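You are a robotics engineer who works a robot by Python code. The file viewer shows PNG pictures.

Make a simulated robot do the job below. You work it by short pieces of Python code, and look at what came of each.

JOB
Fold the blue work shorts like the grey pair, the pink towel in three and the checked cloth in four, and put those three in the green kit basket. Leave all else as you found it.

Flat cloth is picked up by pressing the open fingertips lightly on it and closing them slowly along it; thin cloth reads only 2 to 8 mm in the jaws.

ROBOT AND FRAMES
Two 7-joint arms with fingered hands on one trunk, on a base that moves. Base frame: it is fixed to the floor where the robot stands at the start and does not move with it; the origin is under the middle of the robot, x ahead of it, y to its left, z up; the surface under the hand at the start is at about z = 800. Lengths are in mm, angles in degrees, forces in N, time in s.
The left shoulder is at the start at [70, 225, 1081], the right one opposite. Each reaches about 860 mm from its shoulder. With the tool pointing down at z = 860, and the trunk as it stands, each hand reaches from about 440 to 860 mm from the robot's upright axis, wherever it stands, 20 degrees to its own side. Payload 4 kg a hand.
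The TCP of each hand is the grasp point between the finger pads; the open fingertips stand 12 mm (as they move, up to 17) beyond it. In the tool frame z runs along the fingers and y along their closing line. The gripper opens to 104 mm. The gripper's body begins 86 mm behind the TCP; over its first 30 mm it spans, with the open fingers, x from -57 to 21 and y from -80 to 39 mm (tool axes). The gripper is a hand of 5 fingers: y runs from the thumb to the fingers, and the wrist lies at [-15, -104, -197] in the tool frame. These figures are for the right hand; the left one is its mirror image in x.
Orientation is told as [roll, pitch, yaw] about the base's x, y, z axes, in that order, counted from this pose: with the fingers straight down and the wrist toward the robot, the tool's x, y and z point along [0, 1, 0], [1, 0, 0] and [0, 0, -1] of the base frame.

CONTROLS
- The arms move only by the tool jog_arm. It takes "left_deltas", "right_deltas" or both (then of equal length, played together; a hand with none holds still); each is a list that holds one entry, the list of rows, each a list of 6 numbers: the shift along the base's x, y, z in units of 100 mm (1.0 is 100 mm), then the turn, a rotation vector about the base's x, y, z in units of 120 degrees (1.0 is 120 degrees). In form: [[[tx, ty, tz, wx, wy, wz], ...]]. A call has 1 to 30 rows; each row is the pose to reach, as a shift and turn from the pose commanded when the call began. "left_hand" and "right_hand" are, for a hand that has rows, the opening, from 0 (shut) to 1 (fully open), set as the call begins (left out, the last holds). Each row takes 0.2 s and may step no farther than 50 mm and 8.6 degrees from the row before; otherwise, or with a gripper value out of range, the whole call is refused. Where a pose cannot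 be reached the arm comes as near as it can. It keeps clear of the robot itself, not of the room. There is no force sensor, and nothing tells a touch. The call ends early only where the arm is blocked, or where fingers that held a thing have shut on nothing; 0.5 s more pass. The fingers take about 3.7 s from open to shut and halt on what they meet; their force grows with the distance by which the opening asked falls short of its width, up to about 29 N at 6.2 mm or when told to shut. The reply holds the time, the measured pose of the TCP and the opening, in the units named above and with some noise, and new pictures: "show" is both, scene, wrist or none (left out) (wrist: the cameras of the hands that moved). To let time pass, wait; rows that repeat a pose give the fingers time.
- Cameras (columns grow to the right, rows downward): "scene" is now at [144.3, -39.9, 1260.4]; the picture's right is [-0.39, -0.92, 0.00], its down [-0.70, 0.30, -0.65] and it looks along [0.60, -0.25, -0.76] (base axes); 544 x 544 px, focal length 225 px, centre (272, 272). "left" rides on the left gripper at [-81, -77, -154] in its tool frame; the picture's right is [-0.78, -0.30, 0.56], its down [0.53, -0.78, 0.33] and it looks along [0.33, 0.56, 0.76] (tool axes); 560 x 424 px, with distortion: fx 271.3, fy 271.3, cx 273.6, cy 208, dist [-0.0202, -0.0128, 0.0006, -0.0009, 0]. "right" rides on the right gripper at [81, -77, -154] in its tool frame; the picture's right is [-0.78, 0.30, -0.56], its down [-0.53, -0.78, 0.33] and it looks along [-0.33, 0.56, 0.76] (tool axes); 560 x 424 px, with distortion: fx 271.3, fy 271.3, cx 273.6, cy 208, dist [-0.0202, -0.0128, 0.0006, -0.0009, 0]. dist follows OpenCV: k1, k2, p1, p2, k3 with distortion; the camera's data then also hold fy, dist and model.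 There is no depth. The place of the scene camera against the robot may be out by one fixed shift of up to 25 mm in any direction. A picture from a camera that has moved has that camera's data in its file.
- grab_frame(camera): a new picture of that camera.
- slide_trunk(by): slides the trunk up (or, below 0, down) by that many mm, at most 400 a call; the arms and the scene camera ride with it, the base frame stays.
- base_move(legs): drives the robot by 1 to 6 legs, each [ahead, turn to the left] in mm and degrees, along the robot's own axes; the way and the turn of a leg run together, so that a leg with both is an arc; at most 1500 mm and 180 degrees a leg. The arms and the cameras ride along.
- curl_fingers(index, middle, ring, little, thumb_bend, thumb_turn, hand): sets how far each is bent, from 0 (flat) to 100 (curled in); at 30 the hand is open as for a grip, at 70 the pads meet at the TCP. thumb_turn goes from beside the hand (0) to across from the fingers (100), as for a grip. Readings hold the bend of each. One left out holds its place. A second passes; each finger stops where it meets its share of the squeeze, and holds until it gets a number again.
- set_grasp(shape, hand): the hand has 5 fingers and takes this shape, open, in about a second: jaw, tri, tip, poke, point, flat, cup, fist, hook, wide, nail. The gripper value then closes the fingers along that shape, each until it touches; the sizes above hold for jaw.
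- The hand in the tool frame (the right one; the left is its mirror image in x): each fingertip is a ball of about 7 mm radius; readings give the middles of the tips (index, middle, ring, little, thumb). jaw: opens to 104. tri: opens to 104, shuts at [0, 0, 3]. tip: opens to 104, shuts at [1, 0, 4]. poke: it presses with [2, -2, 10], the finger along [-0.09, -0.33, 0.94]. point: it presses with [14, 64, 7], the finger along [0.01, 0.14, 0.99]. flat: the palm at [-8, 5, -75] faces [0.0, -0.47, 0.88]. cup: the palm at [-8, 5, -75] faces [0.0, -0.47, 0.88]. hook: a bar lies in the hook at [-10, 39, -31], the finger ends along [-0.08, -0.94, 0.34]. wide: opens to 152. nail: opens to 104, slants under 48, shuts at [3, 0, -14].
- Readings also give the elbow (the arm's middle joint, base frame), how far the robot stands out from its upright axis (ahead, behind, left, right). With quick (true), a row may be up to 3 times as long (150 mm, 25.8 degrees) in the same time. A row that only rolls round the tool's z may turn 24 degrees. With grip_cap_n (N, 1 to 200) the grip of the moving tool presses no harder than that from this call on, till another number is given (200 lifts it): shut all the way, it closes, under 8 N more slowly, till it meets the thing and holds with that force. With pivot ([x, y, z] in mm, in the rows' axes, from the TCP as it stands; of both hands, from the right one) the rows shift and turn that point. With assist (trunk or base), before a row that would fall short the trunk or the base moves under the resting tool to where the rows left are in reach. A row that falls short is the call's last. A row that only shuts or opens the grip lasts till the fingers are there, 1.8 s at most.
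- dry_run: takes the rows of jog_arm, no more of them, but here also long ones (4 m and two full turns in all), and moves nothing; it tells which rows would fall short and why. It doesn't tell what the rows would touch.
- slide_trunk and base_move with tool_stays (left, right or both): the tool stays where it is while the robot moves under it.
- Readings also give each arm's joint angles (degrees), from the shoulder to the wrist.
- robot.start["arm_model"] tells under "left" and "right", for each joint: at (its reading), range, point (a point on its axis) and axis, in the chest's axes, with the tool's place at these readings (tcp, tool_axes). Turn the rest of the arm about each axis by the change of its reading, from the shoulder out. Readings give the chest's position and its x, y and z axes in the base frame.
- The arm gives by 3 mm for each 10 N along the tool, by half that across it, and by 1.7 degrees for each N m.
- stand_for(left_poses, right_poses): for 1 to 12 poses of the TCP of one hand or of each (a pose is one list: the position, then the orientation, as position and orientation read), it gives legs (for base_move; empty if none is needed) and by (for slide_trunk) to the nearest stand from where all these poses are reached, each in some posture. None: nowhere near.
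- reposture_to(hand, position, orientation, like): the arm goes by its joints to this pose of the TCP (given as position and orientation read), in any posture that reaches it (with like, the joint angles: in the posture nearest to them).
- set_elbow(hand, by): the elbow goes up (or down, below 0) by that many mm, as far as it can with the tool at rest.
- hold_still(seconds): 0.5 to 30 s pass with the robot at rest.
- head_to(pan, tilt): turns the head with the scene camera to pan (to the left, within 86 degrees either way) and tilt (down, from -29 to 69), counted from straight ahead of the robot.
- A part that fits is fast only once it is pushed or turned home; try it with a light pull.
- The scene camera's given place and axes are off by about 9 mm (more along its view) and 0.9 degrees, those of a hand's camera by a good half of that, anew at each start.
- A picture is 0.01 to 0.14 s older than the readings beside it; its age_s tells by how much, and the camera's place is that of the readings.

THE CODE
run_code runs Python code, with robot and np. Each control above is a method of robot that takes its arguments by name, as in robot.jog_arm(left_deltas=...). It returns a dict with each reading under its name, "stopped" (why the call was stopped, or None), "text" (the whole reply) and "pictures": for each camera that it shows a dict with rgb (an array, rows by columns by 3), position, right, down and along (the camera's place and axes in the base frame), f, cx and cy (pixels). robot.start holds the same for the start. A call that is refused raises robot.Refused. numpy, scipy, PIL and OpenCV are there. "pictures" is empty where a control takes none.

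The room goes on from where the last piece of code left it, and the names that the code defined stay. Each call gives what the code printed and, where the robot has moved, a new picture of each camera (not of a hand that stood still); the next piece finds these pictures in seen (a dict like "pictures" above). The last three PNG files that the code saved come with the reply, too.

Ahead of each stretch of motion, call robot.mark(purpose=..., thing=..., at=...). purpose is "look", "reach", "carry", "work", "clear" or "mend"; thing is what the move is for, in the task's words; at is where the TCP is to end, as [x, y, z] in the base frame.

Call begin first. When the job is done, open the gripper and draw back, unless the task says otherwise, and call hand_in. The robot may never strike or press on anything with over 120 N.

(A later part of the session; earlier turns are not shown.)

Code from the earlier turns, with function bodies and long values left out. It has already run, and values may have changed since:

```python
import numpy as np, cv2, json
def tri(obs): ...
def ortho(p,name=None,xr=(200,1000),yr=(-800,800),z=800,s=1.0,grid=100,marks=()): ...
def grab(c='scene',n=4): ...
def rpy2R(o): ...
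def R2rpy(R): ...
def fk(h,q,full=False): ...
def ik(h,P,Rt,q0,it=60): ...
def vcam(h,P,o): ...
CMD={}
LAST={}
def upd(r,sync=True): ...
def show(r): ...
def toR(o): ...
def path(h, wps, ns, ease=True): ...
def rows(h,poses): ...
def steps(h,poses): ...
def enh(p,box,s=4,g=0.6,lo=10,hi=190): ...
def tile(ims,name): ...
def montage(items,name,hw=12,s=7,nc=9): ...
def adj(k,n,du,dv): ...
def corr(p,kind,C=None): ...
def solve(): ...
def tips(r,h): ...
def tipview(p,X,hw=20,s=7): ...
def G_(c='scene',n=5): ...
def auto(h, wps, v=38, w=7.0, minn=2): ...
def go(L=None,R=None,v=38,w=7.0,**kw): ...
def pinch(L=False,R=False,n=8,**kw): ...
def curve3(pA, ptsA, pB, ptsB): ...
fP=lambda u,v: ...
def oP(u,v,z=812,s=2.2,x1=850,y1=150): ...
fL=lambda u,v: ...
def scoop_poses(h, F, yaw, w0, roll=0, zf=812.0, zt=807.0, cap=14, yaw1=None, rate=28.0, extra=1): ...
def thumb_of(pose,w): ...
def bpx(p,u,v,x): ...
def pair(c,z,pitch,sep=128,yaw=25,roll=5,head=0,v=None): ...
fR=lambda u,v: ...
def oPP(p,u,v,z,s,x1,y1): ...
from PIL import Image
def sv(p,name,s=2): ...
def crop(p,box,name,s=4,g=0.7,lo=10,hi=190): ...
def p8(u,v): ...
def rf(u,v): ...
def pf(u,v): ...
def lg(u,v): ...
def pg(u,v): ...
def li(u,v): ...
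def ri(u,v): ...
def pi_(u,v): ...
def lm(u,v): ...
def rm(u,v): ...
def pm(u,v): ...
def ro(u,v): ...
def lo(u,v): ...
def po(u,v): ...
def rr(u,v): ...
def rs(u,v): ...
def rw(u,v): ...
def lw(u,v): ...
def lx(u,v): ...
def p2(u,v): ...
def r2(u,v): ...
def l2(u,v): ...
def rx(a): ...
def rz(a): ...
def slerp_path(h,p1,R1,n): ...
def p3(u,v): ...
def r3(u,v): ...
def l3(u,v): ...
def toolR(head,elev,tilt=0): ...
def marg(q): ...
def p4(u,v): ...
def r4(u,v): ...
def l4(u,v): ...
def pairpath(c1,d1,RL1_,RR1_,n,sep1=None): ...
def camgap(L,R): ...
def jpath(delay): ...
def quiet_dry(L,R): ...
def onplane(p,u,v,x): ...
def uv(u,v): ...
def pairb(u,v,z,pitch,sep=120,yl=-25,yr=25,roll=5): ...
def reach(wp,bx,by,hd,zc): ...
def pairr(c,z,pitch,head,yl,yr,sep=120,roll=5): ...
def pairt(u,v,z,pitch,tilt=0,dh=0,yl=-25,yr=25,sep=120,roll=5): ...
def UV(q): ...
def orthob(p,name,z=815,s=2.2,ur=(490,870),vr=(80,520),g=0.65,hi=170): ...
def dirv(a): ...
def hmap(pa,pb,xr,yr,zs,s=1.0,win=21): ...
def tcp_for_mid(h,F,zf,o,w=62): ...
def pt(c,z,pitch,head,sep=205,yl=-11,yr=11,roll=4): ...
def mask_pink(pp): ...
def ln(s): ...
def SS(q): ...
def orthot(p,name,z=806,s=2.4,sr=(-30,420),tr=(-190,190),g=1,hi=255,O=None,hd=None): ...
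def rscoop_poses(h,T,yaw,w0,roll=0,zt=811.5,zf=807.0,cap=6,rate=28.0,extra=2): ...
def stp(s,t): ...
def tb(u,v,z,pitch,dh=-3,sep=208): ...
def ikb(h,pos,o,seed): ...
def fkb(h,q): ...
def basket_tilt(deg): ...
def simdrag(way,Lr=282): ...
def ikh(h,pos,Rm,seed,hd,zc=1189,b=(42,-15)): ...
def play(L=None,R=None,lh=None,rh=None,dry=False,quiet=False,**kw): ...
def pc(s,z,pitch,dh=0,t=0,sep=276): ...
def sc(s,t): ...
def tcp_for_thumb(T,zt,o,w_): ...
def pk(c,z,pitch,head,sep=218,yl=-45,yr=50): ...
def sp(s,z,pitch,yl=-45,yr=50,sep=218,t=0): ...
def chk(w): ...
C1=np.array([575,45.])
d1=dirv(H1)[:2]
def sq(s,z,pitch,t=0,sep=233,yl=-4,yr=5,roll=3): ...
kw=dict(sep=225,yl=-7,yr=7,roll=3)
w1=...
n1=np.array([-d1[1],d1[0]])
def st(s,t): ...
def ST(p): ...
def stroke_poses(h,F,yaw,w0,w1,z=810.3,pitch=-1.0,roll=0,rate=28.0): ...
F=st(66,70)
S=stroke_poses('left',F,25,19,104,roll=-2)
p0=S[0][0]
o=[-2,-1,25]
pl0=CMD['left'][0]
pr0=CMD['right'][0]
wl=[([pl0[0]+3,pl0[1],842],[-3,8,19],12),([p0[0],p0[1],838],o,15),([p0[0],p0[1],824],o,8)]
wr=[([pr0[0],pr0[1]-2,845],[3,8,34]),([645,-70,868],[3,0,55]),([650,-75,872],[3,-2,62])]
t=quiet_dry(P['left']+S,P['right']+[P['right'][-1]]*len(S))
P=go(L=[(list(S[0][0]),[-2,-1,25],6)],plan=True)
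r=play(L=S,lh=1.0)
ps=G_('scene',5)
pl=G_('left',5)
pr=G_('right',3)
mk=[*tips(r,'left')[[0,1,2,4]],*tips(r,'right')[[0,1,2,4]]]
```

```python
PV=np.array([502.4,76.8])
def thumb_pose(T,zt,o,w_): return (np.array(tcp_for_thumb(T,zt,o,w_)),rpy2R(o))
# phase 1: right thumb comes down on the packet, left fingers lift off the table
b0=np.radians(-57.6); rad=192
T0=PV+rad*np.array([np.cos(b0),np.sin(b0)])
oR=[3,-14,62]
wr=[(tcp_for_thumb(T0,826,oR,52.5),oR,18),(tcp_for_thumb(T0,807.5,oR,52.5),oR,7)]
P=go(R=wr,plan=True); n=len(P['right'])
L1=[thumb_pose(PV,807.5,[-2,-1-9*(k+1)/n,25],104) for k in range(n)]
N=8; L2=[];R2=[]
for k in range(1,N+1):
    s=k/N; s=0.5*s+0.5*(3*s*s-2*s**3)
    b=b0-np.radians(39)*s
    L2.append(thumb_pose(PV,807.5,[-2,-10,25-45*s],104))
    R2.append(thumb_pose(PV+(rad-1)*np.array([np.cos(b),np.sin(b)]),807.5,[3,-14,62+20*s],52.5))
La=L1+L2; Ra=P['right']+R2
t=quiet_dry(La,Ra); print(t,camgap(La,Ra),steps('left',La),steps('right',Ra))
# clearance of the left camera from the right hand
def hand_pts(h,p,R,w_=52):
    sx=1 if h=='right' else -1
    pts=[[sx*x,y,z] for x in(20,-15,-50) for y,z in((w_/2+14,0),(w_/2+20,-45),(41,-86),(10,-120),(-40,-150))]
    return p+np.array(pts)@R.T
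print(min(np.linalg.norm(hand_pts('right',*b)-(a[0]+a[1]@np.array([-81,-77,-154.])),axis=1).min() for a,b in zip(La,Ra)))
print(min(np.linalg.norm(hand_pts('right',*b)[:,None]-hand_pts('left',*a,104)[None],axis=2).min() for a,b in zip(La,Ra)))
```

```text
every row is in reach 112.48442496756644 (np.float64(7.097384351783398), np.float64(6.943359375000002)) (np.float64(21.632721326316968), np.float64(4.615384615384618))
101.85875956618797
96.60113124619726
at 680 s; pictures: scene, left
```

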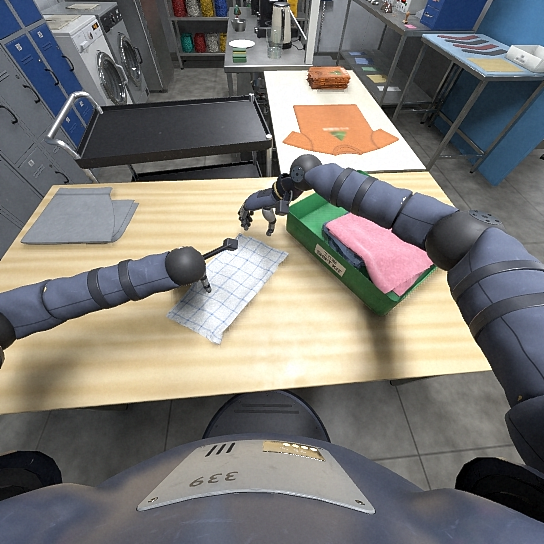

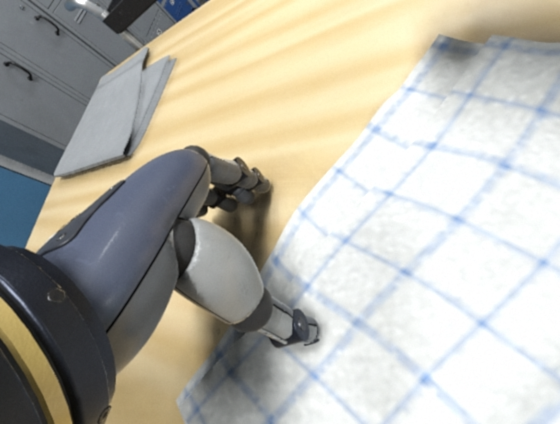

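```python
robot.mark(purpose='mend',thing='checked cloth (turn it back into reach)',at=[486,-80,818])
r=play(La,Ra,quiet=True); print(tips(r,'left')[4].round(1),tips(r,'right')[4].round(1))
pl0=CMD['left'][0]; pr0=CMD['right'][0]
wl=[([pl0[0],pl0[1]+3,850],[-2,-8,-26],14),([540,115,868],[-2,-4,-55]),([527,150,850],[-2,-1,-77])]
wr=[([pr0[0]+3,pr0[1],848],[3,-10,85],14),([535,-84,866],[3,-5,94]),([577,-86,850],[3,-1,100])]
P=go(L=wl,R=wr,plan=True,v=25)
t=quiet_dry(P['left'],P['right']); print(t,camgap(P['left'],P['right']),len(P['left']))
print(min(np.linalg.norm(hand_pts('right',*b)[:,None]-hand_pts('left',*a,80)[None],axis=2).min() for a,b in zip(P['left'],P['right'])))
if 'every row' in t:
    robot.mark(purpose='reach',thing='checked cloth (bottom hem corners)',at=[527,150,850])
    r=play(P['left'][:2],P['right'][:2],quiet=True)
    r=play(P['left'][2:],P['right'][2:],lh=0.47,rh=0.47)
    ps=G_('scene',5); pl=G_('left',5); pr=G_('right',5)
    mk=[*tips(r,'left')[[0,1,2,4]],*tips(r,'right')[[0,1,2,4]]]
    ortho(ps,'s.png',xr=(300,750),yr=(-220,280),z=803,s=2,grid=50,marks=mk)
    ortho(pl,'l.png',xr=(420,620),yr=(40,260),z=803,s=4.5,grid=20,marks=mk)
    ortho(pr,'r.png',xr=(470,670),yr=(-190,30),z=803,s=4.5,grid=20,marks=mk)
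```

```text
[502.8  76.7 809.2] [ 481.  -112.8  809.9]
every row is in reach 209.00857324924982 9
77.89945112141316
t 686.0 stopped None chest [40.7, -16.9, 1189.6] base [41.4, -18.4, -8.8]
  left [527.1, 150.5, 850.4] [-2.1, -1.3, -77.1] w 48.6 q [73.1, 68.8, -95.8, 107.2, 105.9, -40.7, -43.6] elb [320.0, 472.0, 1148.0]
  right [576.1, -86.1, 849.3] [3.0, -1.2, 99.9] w 48.6 q [69.5, 15.3, -80.4, 62.9, 107.3, -70.8, -69.0] elb [365.0, -364.0, 1080.0]
at 686 s; pictures: scene, right, left, s.png, l.png, r.png
```

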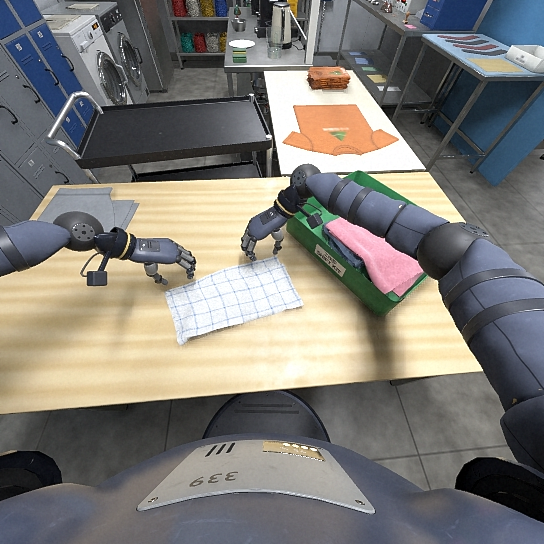

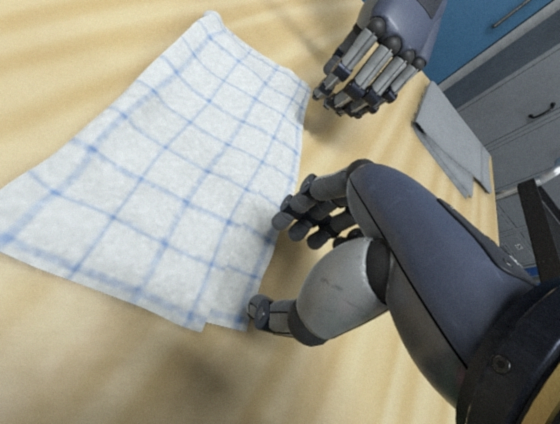

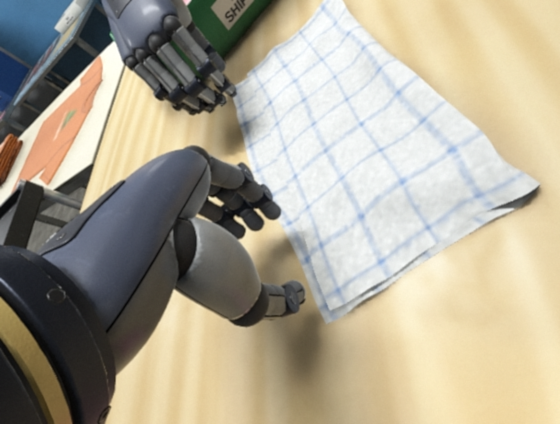

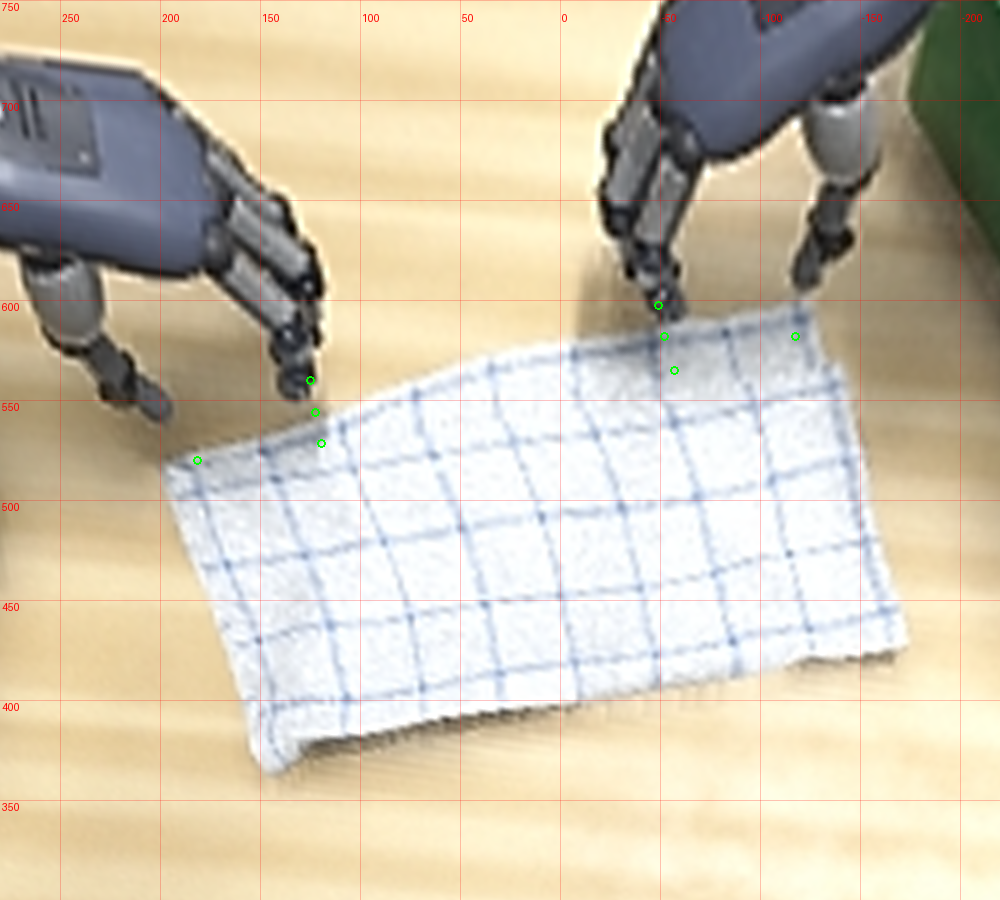

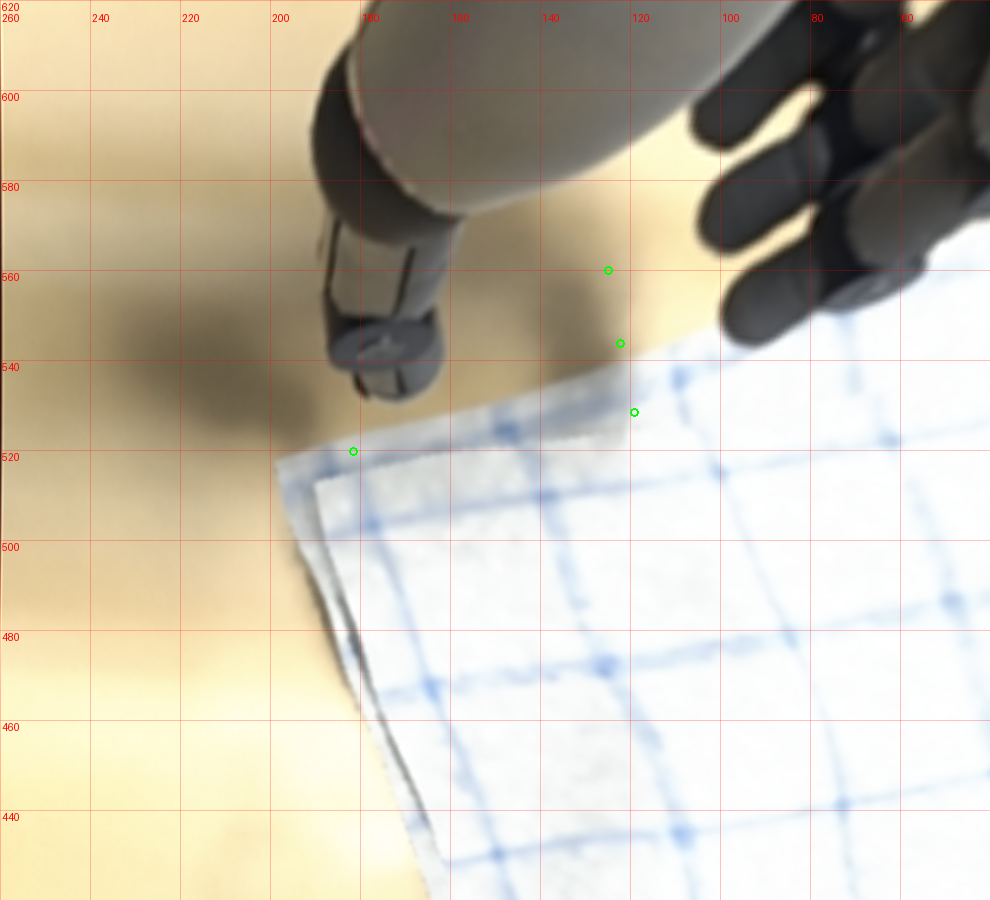

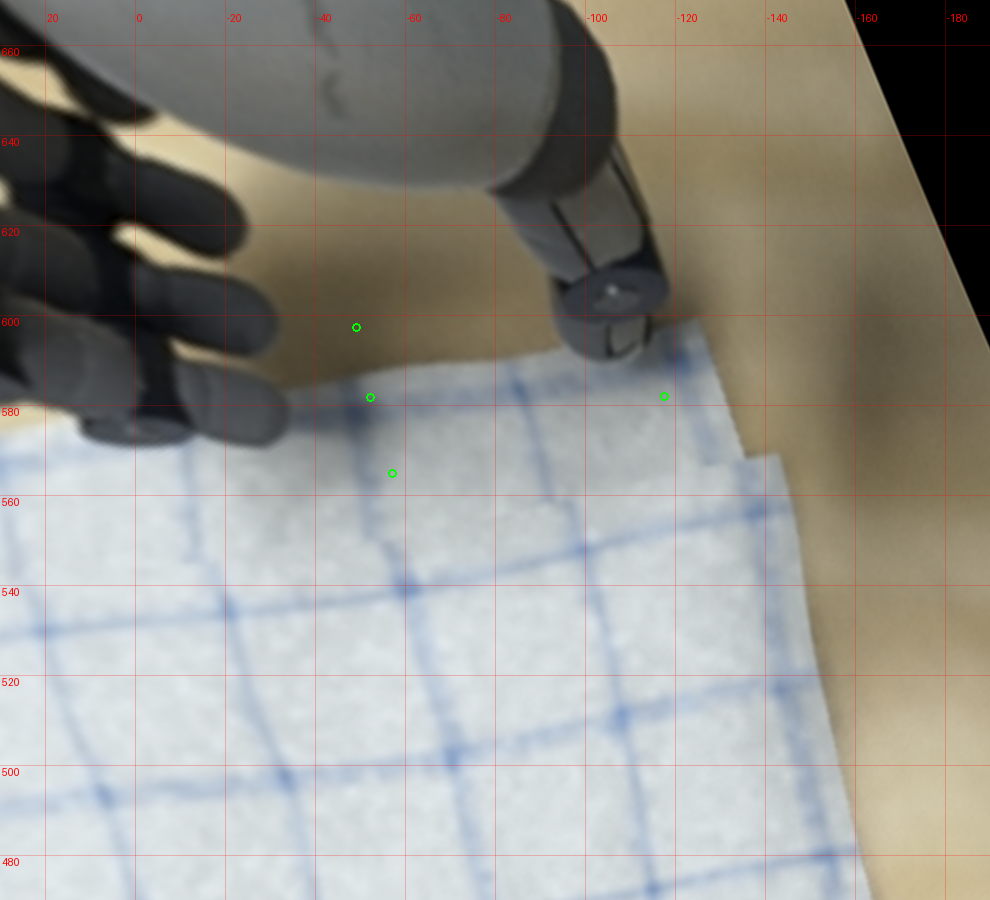

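```python
prA=pr
def tipsw(w_):  # index and thumb tips of the right hand at an opening
    return np.array([6.0,w_/2+7.0,4.2]),np.array([0.0,-w_/2-8.0,2.8])
print(LAST['right_fingertips'],LAST['right_width'])
from scipy.optimize import least_squares
def pose_it(I,T,z,w_,roll=-5):
    fi,ft=tipsw(w_)
    def res(x):
        Rm=rpy2R([roll,x[0],x[1]]); v=Rm@(fi-ft); d=np.array([I[0]-T[0],I[1]-T[1]]); d=d/np.linalg.norm(d)
        return [v[2],v[0]*d[1]-v[1]*d[0]]
    x=least_squares(res,[0,90]).x; Rm=rpy2R([roll,x[0],x[1]])
    return np.array([T[0],T[1],z])-Rm@ft,Rm,[roll,x[0],x[1]]
I0=np.array([582.5,-74]); T0=np.array([566.5,-141.5])
w0=np.sqrt(np.sum((I0-T0)**2)-36)-15; print(w0)
p,Rm,o=pose_it(I0,T0,820,w0); print(p,o)
robot.mark(purpose='reach',thing='checked cloth (top layer corner)',at=list(np.round(p)))
P=go(R=[(list(p),o)],plan=True,v=12)
t=quiet_dry(None,P['right']); print(t)
if 'every row' in t:
    r=play(R=P['right'],rh=(w0+0.3)/104)
    pr=G_('right',7); mk=[*tips(r,'right')[[0,1,2,4]]]; print(np.round(mk,1))
    ortho(pr,'r.png',xr=(520,640),yr=(-180,-50),z=802,s=8,grid=10,marks=mk)
    crop(pr,(200,250,330,400),'c.png',s=7,g=1.0,lo=20,hi=220)
    crop(prA,(170,270,280,360),'a.png',s=8,g=1.0,lo=20,hi=220)
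```

```text
[[5.9, 30.3, 3.7], [-11.4, 32.2, 3.5], [-27.2, 32.6, 0.5], [-42.0, 34.0, -11.8], [-0.4, -32.2, 2.2]] 48.6
54.1104188961404
[ 577.17474742 -108.20412107  823.76057483] [-5, np.float64(-1.5893783919484998), np.float64(71.82411804720064)]
every row is in reach
t 687.4 stopped None chest [40.7, -16.5, 1187.9] base [41.5, -18.4, -8.8]
  left [527.0, 150.5, 850.2] [-2.1, -1.2, -77.0] w 48.6 q [76.5, 68.7, -99.6, 107.4, 106.9, -39.7, -43.7] elb [322.0, 471.0, 1152.0]
  right [576.7, -108.6, 824.2] [-4.8, -1.7, 71.5] w 53.6 q [68.5, 28.8, -88.4, 85.9, 86.1, -43.0, -30.7] elb [328.0, -432.0, 1079.0]
[[ 581.7  -74.3  820.7]
 [ 597.9  -80.4  821.9]
 [ 613.5  -84.5  827.1]
 [ 565.9 -142.1  820. ]]
at 687 s; pictures: scene, right, r.png, c.png, a.png
```

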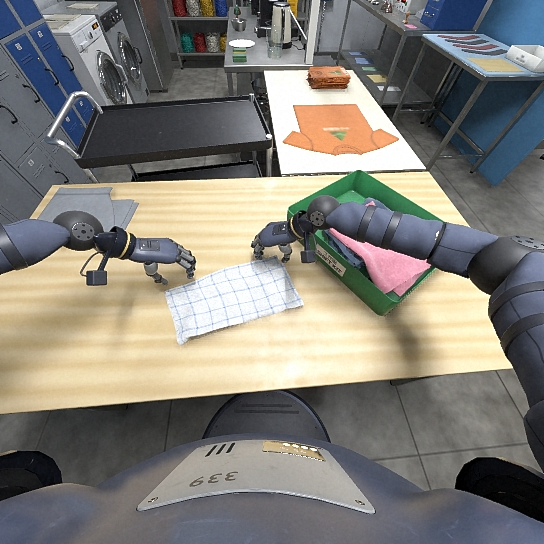

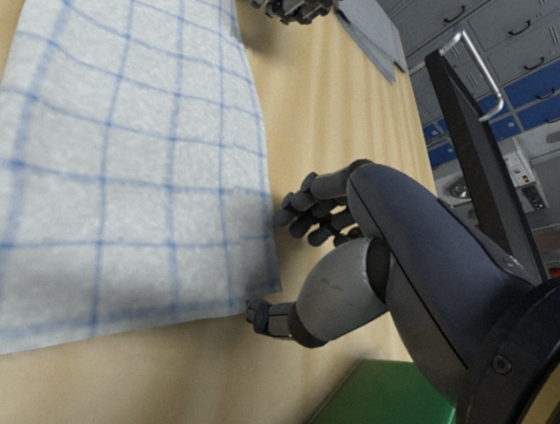

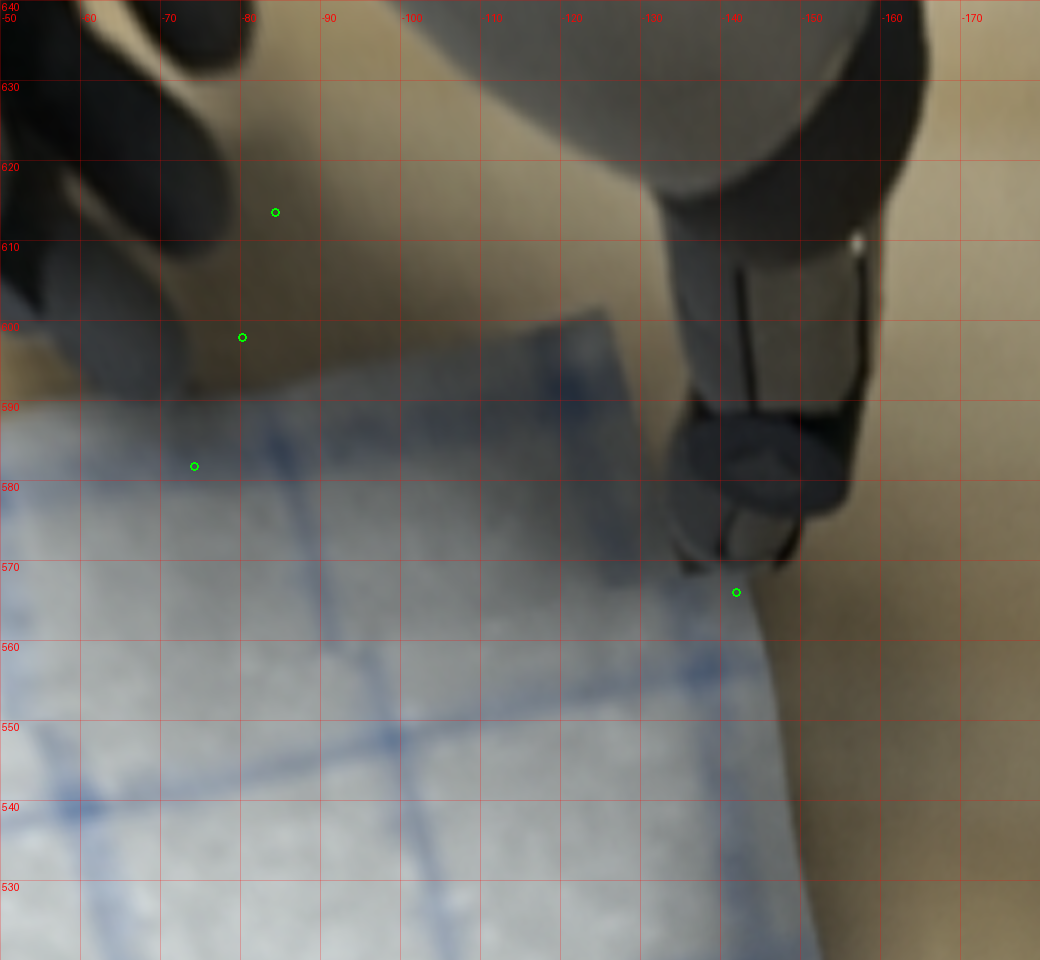

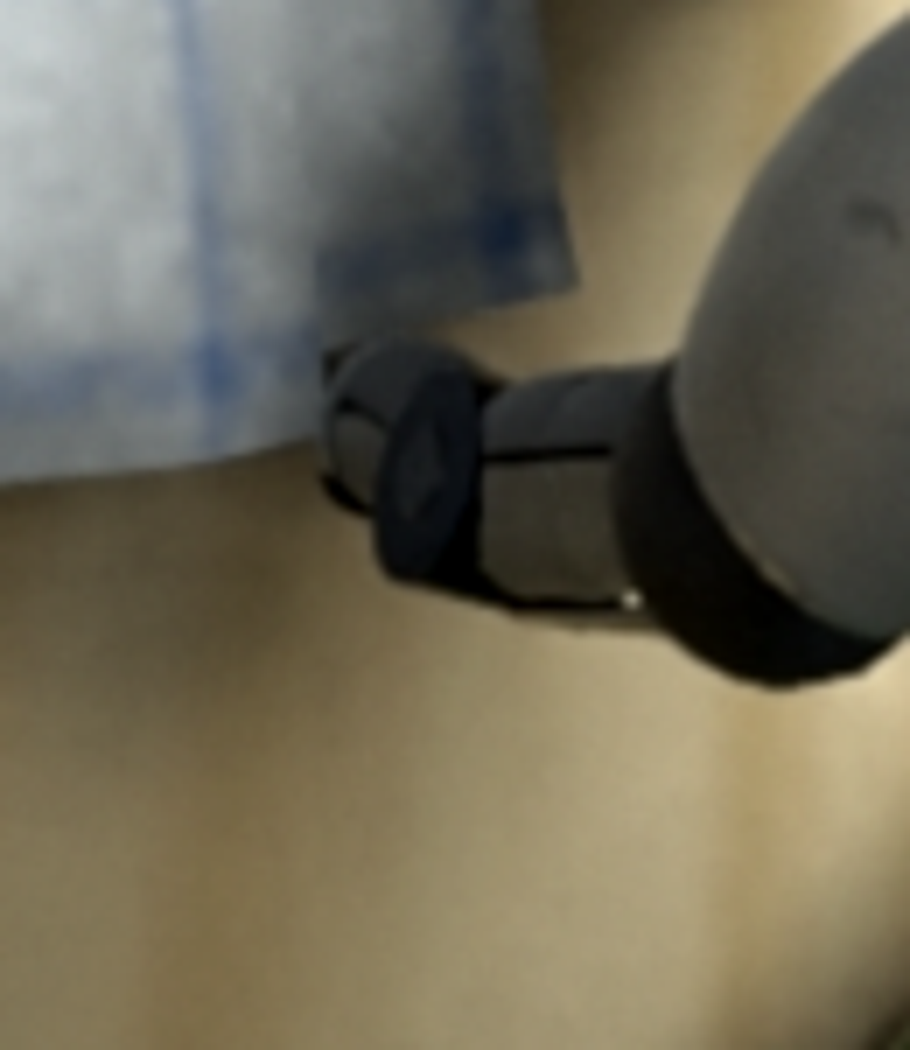

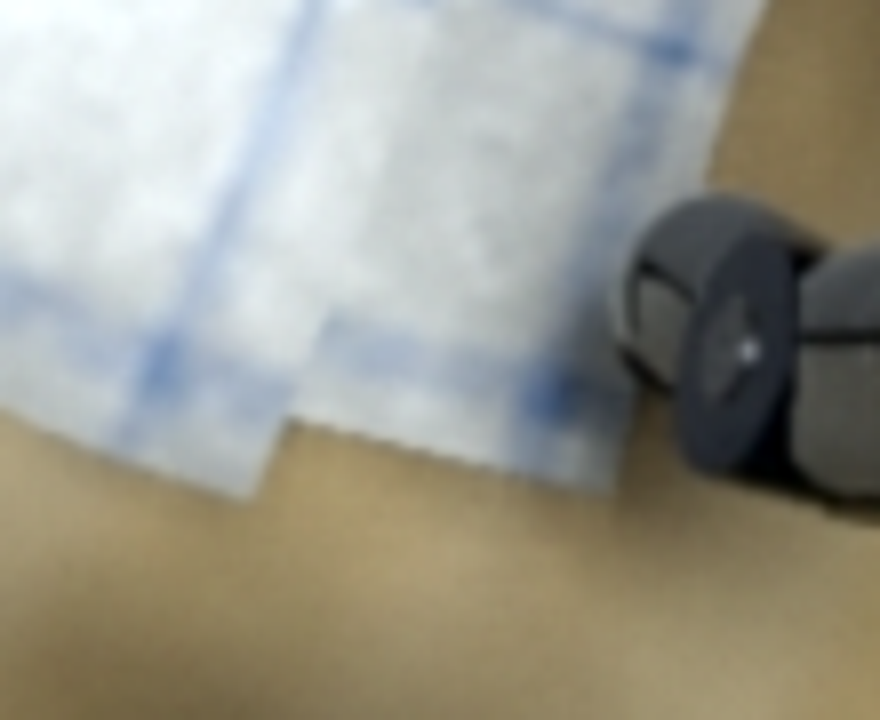

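```python
I0=np.array([582.0,-74]); T0=np.array([564.5,-142.3])
def pose_i(I,ang,z,w_,roll=-5):
    fi,ft=tipsw(w_); rr=np.linalg.norm((fi-ft)[:2]); T=I+rr*np.array([np.cos(np.radians(ang)),np.sin(np.radians(ang))])
    p,Rm,o=pose_it(I,T,z,w_,roll); return (p,Rm),T
wA=54.6
a0=np.degrees(np.arctan2(*(T0-I0)[::-1])); print(a0,pose_i(I0,a0,807,wA)[1])
down=[pose_i(I0,a0,z,wA)[0] for z in(814,809.5,806.5,806.5)]
r=play(R=down,quiet=True); print(tips(r,'right').round(1))
robot.mark(purpose='work',thing='checked cloth (draw the top corner level)',at=[591,-104,811])
arc1=[pose_i(I0,a0+x,806.5,wA)[0] for x in(3,7,11,15)]
ws=[52,49.5,49,49,49,49]; arc2=[pose_i(I0,a0+x,806.5,w_)[0] for x,w_ in zip((18,21,24,27,30,31),ws)]
print(pose_i(I0,a0+31,806.5,49)[1])
t=quiet_dry(None,arc1+arc2); print(t)
if 'every row' in t:
    r=play(R=arc1,quiet=True); print(tips(r,'right').round(1)[[0,4]])
    pm=G_('right',3); ortho(pm,'m.png',xr=(500,640),yr=(-180,-20),z=802,s=6,grid=20,marks=tips(r,'right')[[0,4]])
```

```text
-104.37130268653561 [ 564.66087881 -141.67211299]
[[ 581.   -73.6  809.1]
 [ 597.1  -79.9  810.3]
 [ 612.6  -84.2  815.6]
 [ 626.4  -87.5  829.1]
 [ 563.9 -141.   808.3]]
[ 600.39508121 -135.59237767]
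every row is in reach
[[ 580.5  -73.2  809.1]
 [ 580.8 -142.7  808.7]]
at 690 s; pictures: scene, right, m.png
```

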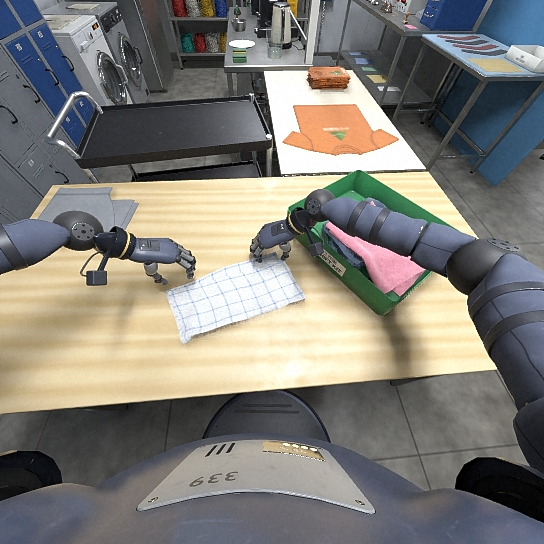

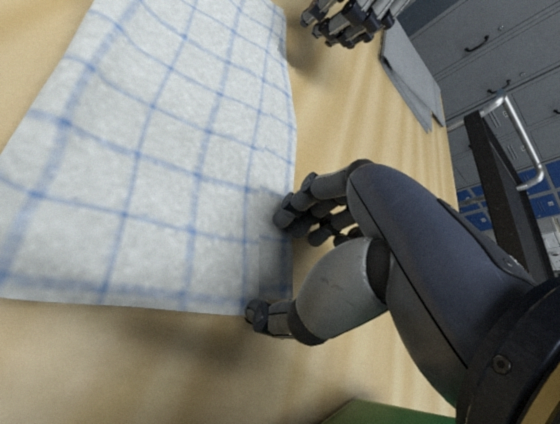

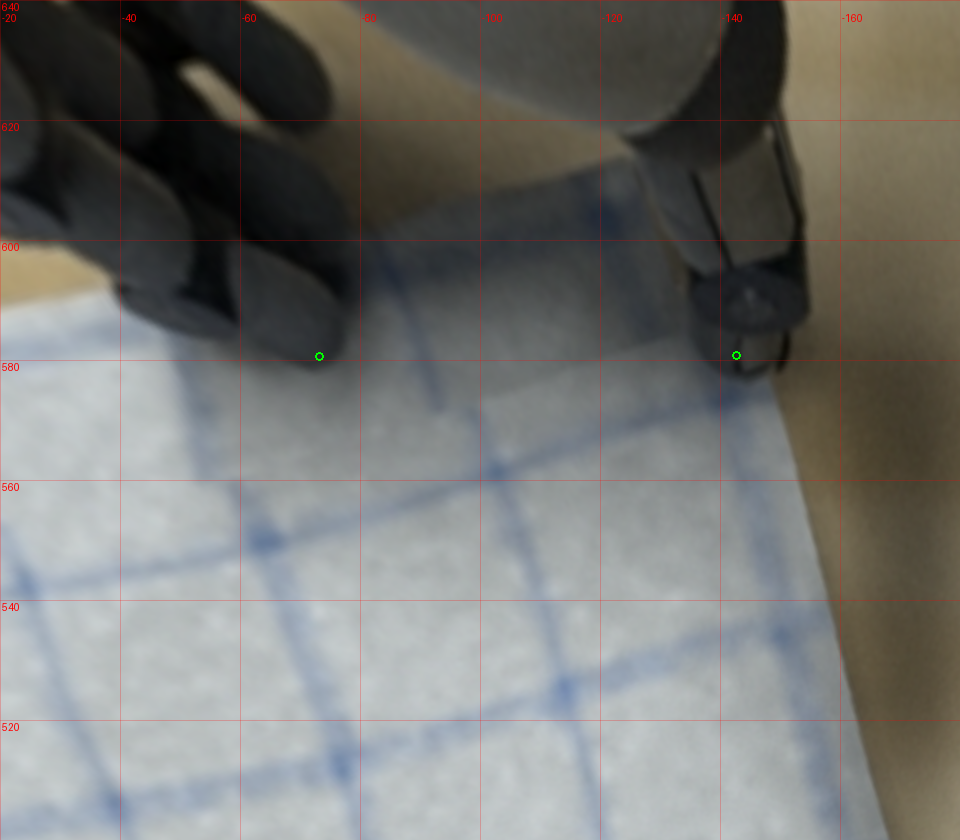

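```python
def pose_it2(I,T,zi,zt,w_,roll=-5,anchor='T'):
    fi,ft=tipsw(w_)
    def res(x):
        Rm=rpy2R([roll,x[0],x[1]]); v=Rm@(fi-ft); d=np.array([I[0]-T[0],I[1]-T[1]]); d=d/np.linalg.norm(d)
        return [v[2]-(zi-zt),v[0]*d[1]-v[1]*d[0]]
    x=least_squares(res,[0,90]).x; Rm=rpy2R([roll,x[0],x[1]])
    return (np.array([T[0],T[1],zt])-Rm@ft if anchor=='T' else np.array([I[0],I[1],zi])-Rm@fi),Rm
Tc=np.array([582.3,-143.3]); Ia=np.array([582,-74.]); Ib=np.array([593.5,-74.7])
re_=[pose_it2(Ia,Tc,812,807,wA),pose_it2((Ia+Ib)/2,Tc,813,807,wA),pose_it2(Ib,Tc,811,807,wA),pose_it2(Ib,Tc,806,806,wA),pose_it2(Ib,Tc,803.5,805.2,wA),pose_it2(Ib,Tc,803.5,805.2,wA)]
r=play(R=re_,quiet=True); print(r['right_position'],CMD['right'][0].round(1),tips(r,'right').round(1)[[0,1,4]])
a1=np.degrees(np.arctan2(*(Tc-Ib)[::-1]))
def arcp(x,w_): return pose_it2(Ib,Ib+60*dirv(a1+x)[:2],803.5,805.2,w_,anchor='I')
arc=[arcp(x,w_) for x,w_ in zip((3,6.5,10,13.5,17),(52,49.5,49,49,49))]
t=quiet_dry(None,arc); print(t)
if 'every row' in t:
    r=play(R=arc,rh=49.3/104,quiet=True); print(tips(r,'right').round(1)[[0,1,4]])
    pm=G_('right',3); ortho(pm,'m.png',xr=(500,660),yr=(-180,20),z=802,s=5,grid=20,marks=tips(r,'right')[[0,4]])
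```

```text
[590.8, -108.6, 812.0] [ 590.6 -109.   808.1] [[ 593.   -74.1  807.7]
 [ 609.6  -78.8  809. ]
 [ 582.9 -141.8  808.4]]
every row is in reach
STOPPED stopped in row 4 (right hand): the held thing left the tool; the commanded pose is now the measured one
[[ 596.   -68.3  807.6]
 [ 612.   -76.2  810. ]
 [ 597.7 -143.6  808.9]]
at 693 s; pictures: scene, right, m.png
```

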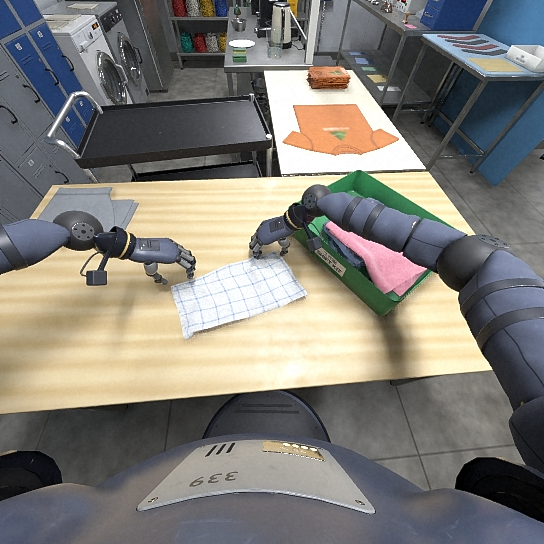

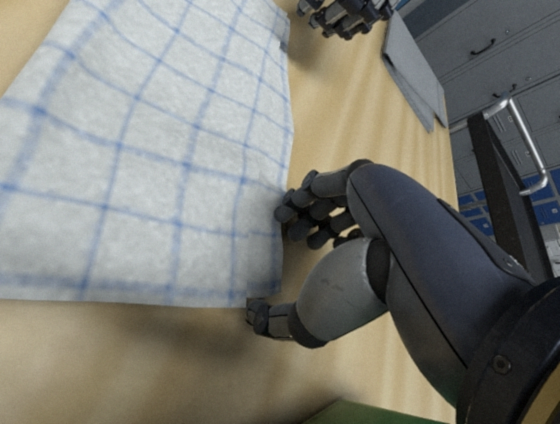

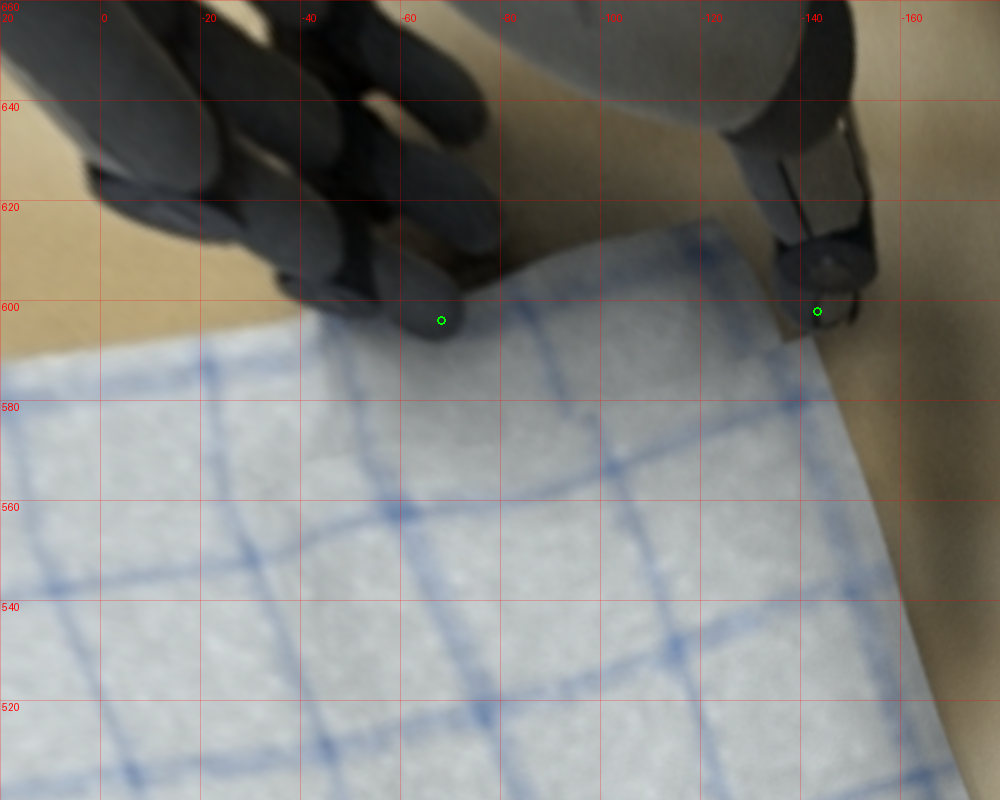

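```python
robot.mark(purpose='clear',thing='checked cloth',at=[585,-100,860])
p0=CMD['right'][0]
P=go(R=[([p0[0],p0[1],830],None,10),([p0[0]-8,p0[1]+6,866],[3,-1,100])],plan=True)
r=play(R=P['right'],rh=0.5)
ps=G_('scene',7); pl=G_('left',5); pr=G_('right',5)
ortho(ps,'s.png',xr=(320,680),yr=(-220,240),z=803,s=2.4,grid=40)
Image.fromarray(np.hstack([pl['rgb'],pr['rgb']]).astype(np.uint8)).resize((1680,636)).save('w.png')
```

```text
t 694.3 stopped None chest [40.8, -16.6, 1188.0] base [41.4, -18.4, -8.8]
  left [527.1, 150.6, 850.3] [-2.1, -1.2, -77.0] w 48.6 q [76.5, 68.7, -99.6, 107.4, 106.9, -39.7, -43.7] elb [322.0, 471.0, 1153.0]
  right [591.0, -100.9, 865.3] [3.1, -0.9, 100.0] w 52.6 q [71.9, 15.0, -80.2, 59.4, 109.4, -73.6, -71.3] elb [370.0, -363.0, 1091.0]
at 694 s; pictures: scene, right, s.png, w.png
```

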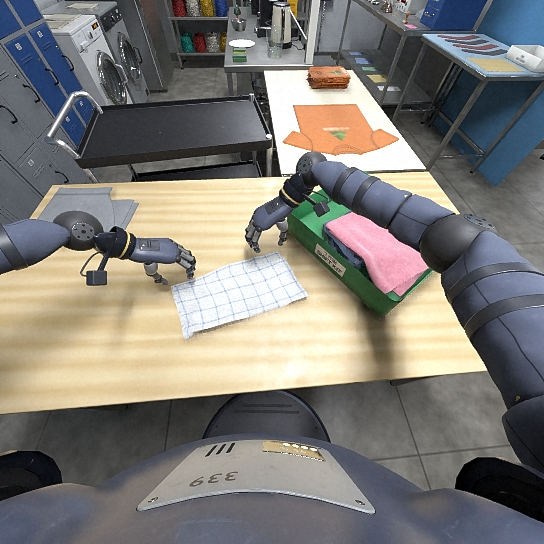

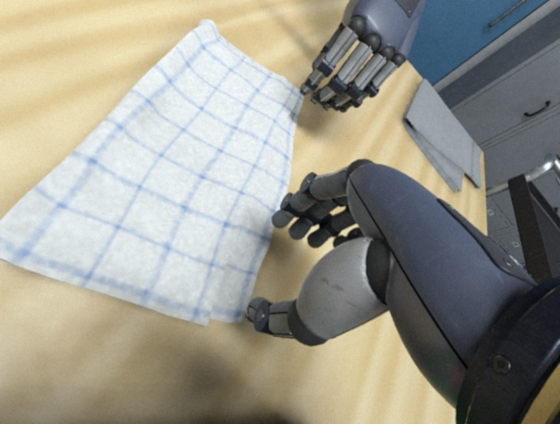

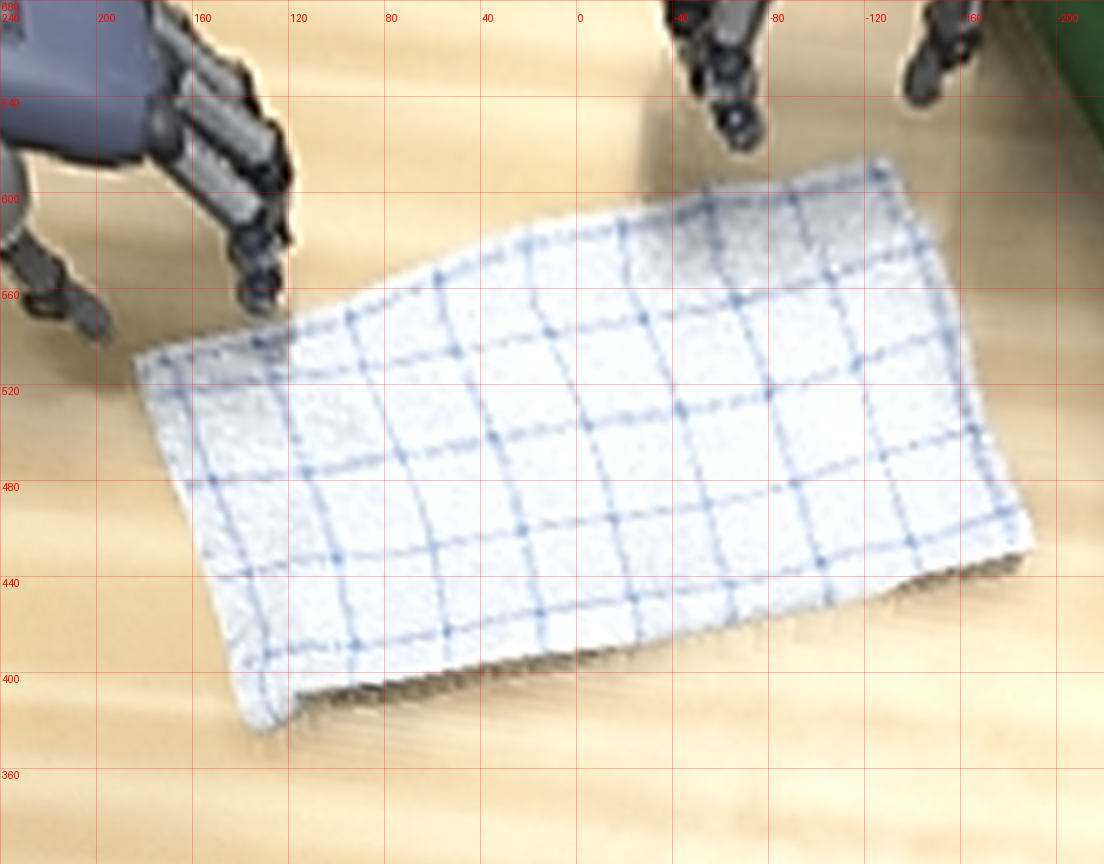

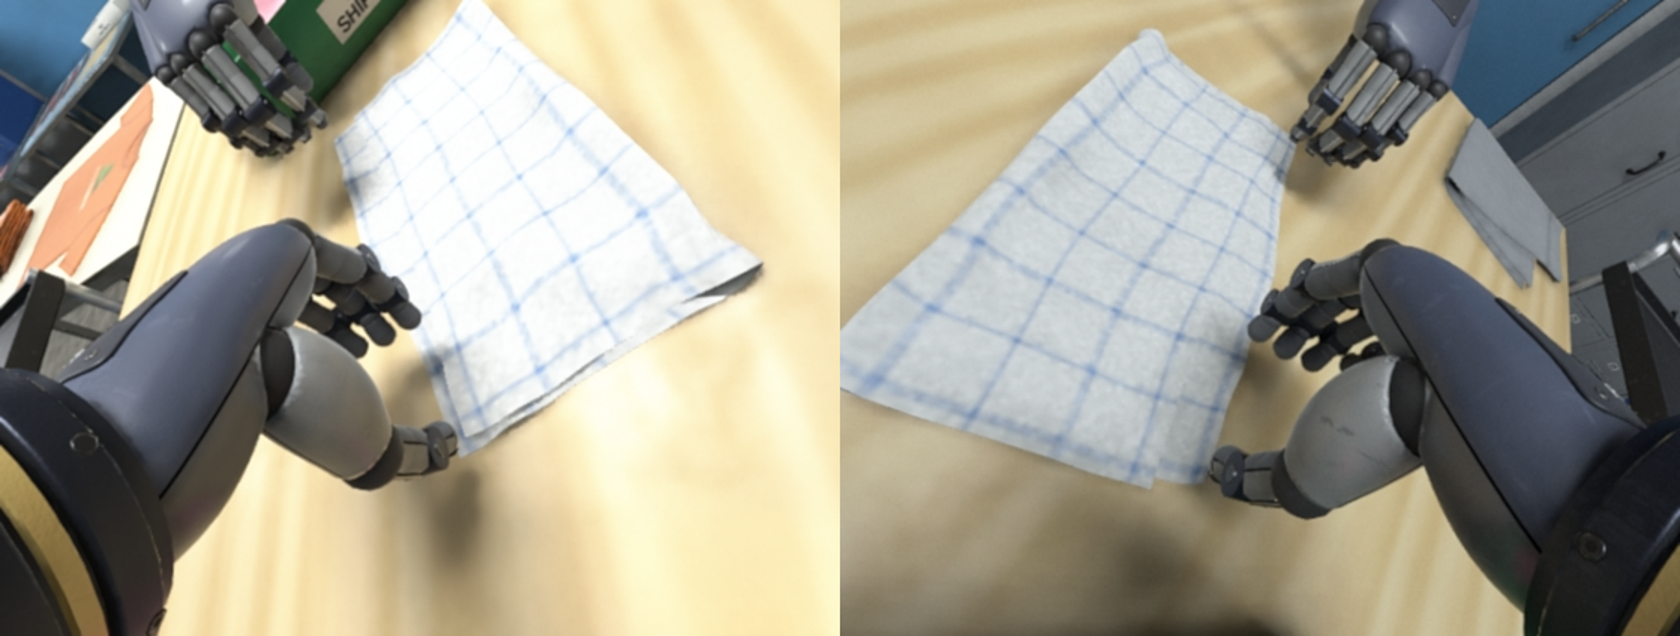

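```python
def pq(c,z,phi,lean=0,sep=102,roll=2,dy=0):
    c=np.array(c[:2],float); e=dirv(phi)[:2]
    return ([*(c+e*sep/2),z],[-roll,-lean,phi-90-dy]),([*(c-e*sep/2),z],[roll,lean,phi+90-dy])
print(uv(600,270),uv(815,270))
W=[pq([491,-5],808,14),pq([491,-5],1050,14),pq(uv(815,270),1040,27,0),pq(uv(790,270),1005,27,5),pq(uv(700,275),960,27,15),pq(uv(605,280),868,27,25)]
for b,hd in[((50,-200),-10),((50,-240),-10),((50,-240),0),((50,-280),-10),((50,-280),0),((50,-240),-20)]:
    ql=LAST['left_joint angles']; qr=LAST['right_joint angles']; print(b,hd)
    for a,c in W:
        ql,el,_=ikh('left',a[0],rpy2R(a[1]),ql,hd,b=b); qr,er,_=ikh('right',c[0],rpy2R(c[1]),qr,hd,b=b)
        print('  ',ql,el,'|',qr,er)
res=robot.stand_for(left_poses=[[*map(float,a[0]),*map(float,a[1])] for a,c in W],right_poses=[[*map(float,c[0]),*map(float,c[1])] for a,c in W]); print(res['text'][:400])
```

```text
[ 550.09545538 -360.96397323] [ 665.61487117 -542.29313408]
(50, -200) -10
   [  71.   72. -100.  102.  112.  -37.  -54.] 0.1 | [ 65. -11. -94.  69.  92. -53. -41.] 0.3
   [ 97.  78. -88. 111. 117. -68. -35.] 0.0 | [ 88. -11. -78.  78. 103. -69. -26.] 0.0
   [ 92. -15. -87.  20. 101. -57. -16.] 78.5 | [  99.   14. -135.   14.  162. -113. -125.] 4.4
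   [ 90. -18. -86.  20. 101. -51. -19.] 0.3 | [ 107.   21. -137.   42.  159.  -95. -119.] 0.2
   [ 88.  13. -99.  75.  80. -29.  16.] 0.1 | [ 117.   22. -142.   76.  152.  -67. -104.] 0.0
   [ 69.  32. -94.  94.  37. -17.  39.] 0.1 | [ 114.   10. -145.   92.  140.  -43.  -83.] 0.0
(50, -240) -10
   [ 70.  75. -99.  99. 118. -40. -64.] 0.0 | [ 65. -19. -94.  60.  93. -53. -42.] 0.0
   [ 95.  82. -86. 108. 119. -72. -41.] 0.0 | [ 89. -18. -78.  70. 103. -69. -27.] 0.0
   [ 94. -21. -90.  11. 108. -58. -24.] 8.6 | [  94.   18.  -89.   25.  122. -113. -111.] 0.0
   [ 92.  -5. -94.  41. 103. -47. -10.] 0.1 | [  92.   26.  -89.   47.  121. -102. -101.] 0.0
   [  92.   19. -105.   81.   83.  -25.   16.] 0.2 | [ 91.  30. -93.  77. 113. -85. -81.] 0.0
   [ 71.  38. -97.  98.  39. -14.  38.] 0.1 | [  86.   22. -102.   90.   98.  -71.  -60.] 0.0
(50, -240) 0
   [ 72.  60. -98.  92. 116. -44. -62.] 0.0 | [ 67.  -6. -95.  72.  89. -49. -32.] 0.2
   [ 98.  65. -90. 101. 121. -70. -43.] 0.0 | [ 90.  -5. -79.  81. 101. -66. -19.] 0.0
   [ 92. -21. -84.  25.  96. -50. -14.] 56.0 | [  87.   41.  -71.   49.  114. -113.  -98.] 0.0
   [ 88. -21. -82.  25.  96. -49. -20.] 20.5 | [  83.   45.  -72.   63.  112. -105.  -92.] 0.1
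   [ 82.   5. -90.  68.  85. -35.  -1.] 0.2 | [ 79.  46. -76.  89. 104. -92. -73.] 0.2
   [ 70.  24. -95.  88.  64. -15.  10.] 0.2 | [ 73.  38. -85. 101.  87. -81. -54.] 0.0
(50, -280) -10
   [ 69.  78. -98.  96. 124. -43. -72.] 0.0 | [ 66. -21. -98.  54.  94. -50. -38.] 59.2
   [ 93.  86. -83. 104. 121. -75. -48.] 0.0 | [ 94. -21. -83.  64. 107. -61. -26.] 38.6
   [ 94. -10. -86.  28. 101. -60. -17.] 0.0 | [  91.   19.  -78.   34.  116. -111. -102.] 0.0
   [ 90.   4. -89.  53.  96. -49.  -6.] 0.1 | [  87.   24.  -79.   51.  114. -102.  -94.] 0.0
   [ 86.  27. -95.  86.  80. -31.  11.] 0.0 | [ 85.  26. -84.  77. 106. -89. -75.] 0.2
   [ 69.  44. -95. 100.  51. -12.  24.] 0.1 | [ 80.  17. -94.  88.  92. -78. -56.] 0.0
(50, -280) 0
   [ 71.  63. -97.  89. 120. -48. -69.] 0.0 | [ 66. -13. -94.  62.  91. -49. -35.] 0.0
   [ 97.  69. -89.  97. 122. -73. -49.] 0.0 | [ 90. -12. -79.  72. 101. -66. -21.] 0.0
   [ 92. -21. -81.  22.  97. -55. -21.] 28.4 | [  86.   39.  -70.   55.  115. -109.  -92.] 0.0
   [ 88. -18. -81.  26.  98. -54. -23.] 0.2 | [  82.   42.  -72.   67.  112. -102.  -87.] 0.1
   [ 81.  11. -88.  74.  85. -36.  -2.] 0.0 | [ 79.  41. -76.  89. 103. -90. -69.] 0.1
   [ 69.  30. -93.  91.  75. -15.  -3.] 0.0 | [ 74.  31. -86.  98.  86. -81. -50.] 0.0
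(50, -240) -20
   [  68.   90. -103.  104.  124.  -35.  -70.] 0.0 | [  65.  -21. -101.   58.   95.  -50.  -40.] 84.4
   [ 87. 100. -77. 113. 121. -73. -43.] 0.1 | [ 99. -21. -88.  67. 114. -55. -29.] 73.2
   [ 91.   3. -81.  42.  89. -61.  -5.] 0.1 | [  95.   -2.  -96.    5.  129. -113. -120.] 27.9
   [ 87.  14. -83.  61.  84. -52.   4.] 0.0 | [  92.   -4.  -99.    7.  126. -110. -120.] 0.6
   [ 79.  36. -86.  92.  67. -37.  21.] 0.0 | [  87.  -16.  -65.    4.   83. -110. -113.] 50.4
   [ 57.  52. -82. 106.  36. -19.  35.] 0.2 | [  77.  -21.  -81.    4.   95. -101. -108.] 93.4
legs: None
by: None
at 694 s; pictures: scene
```

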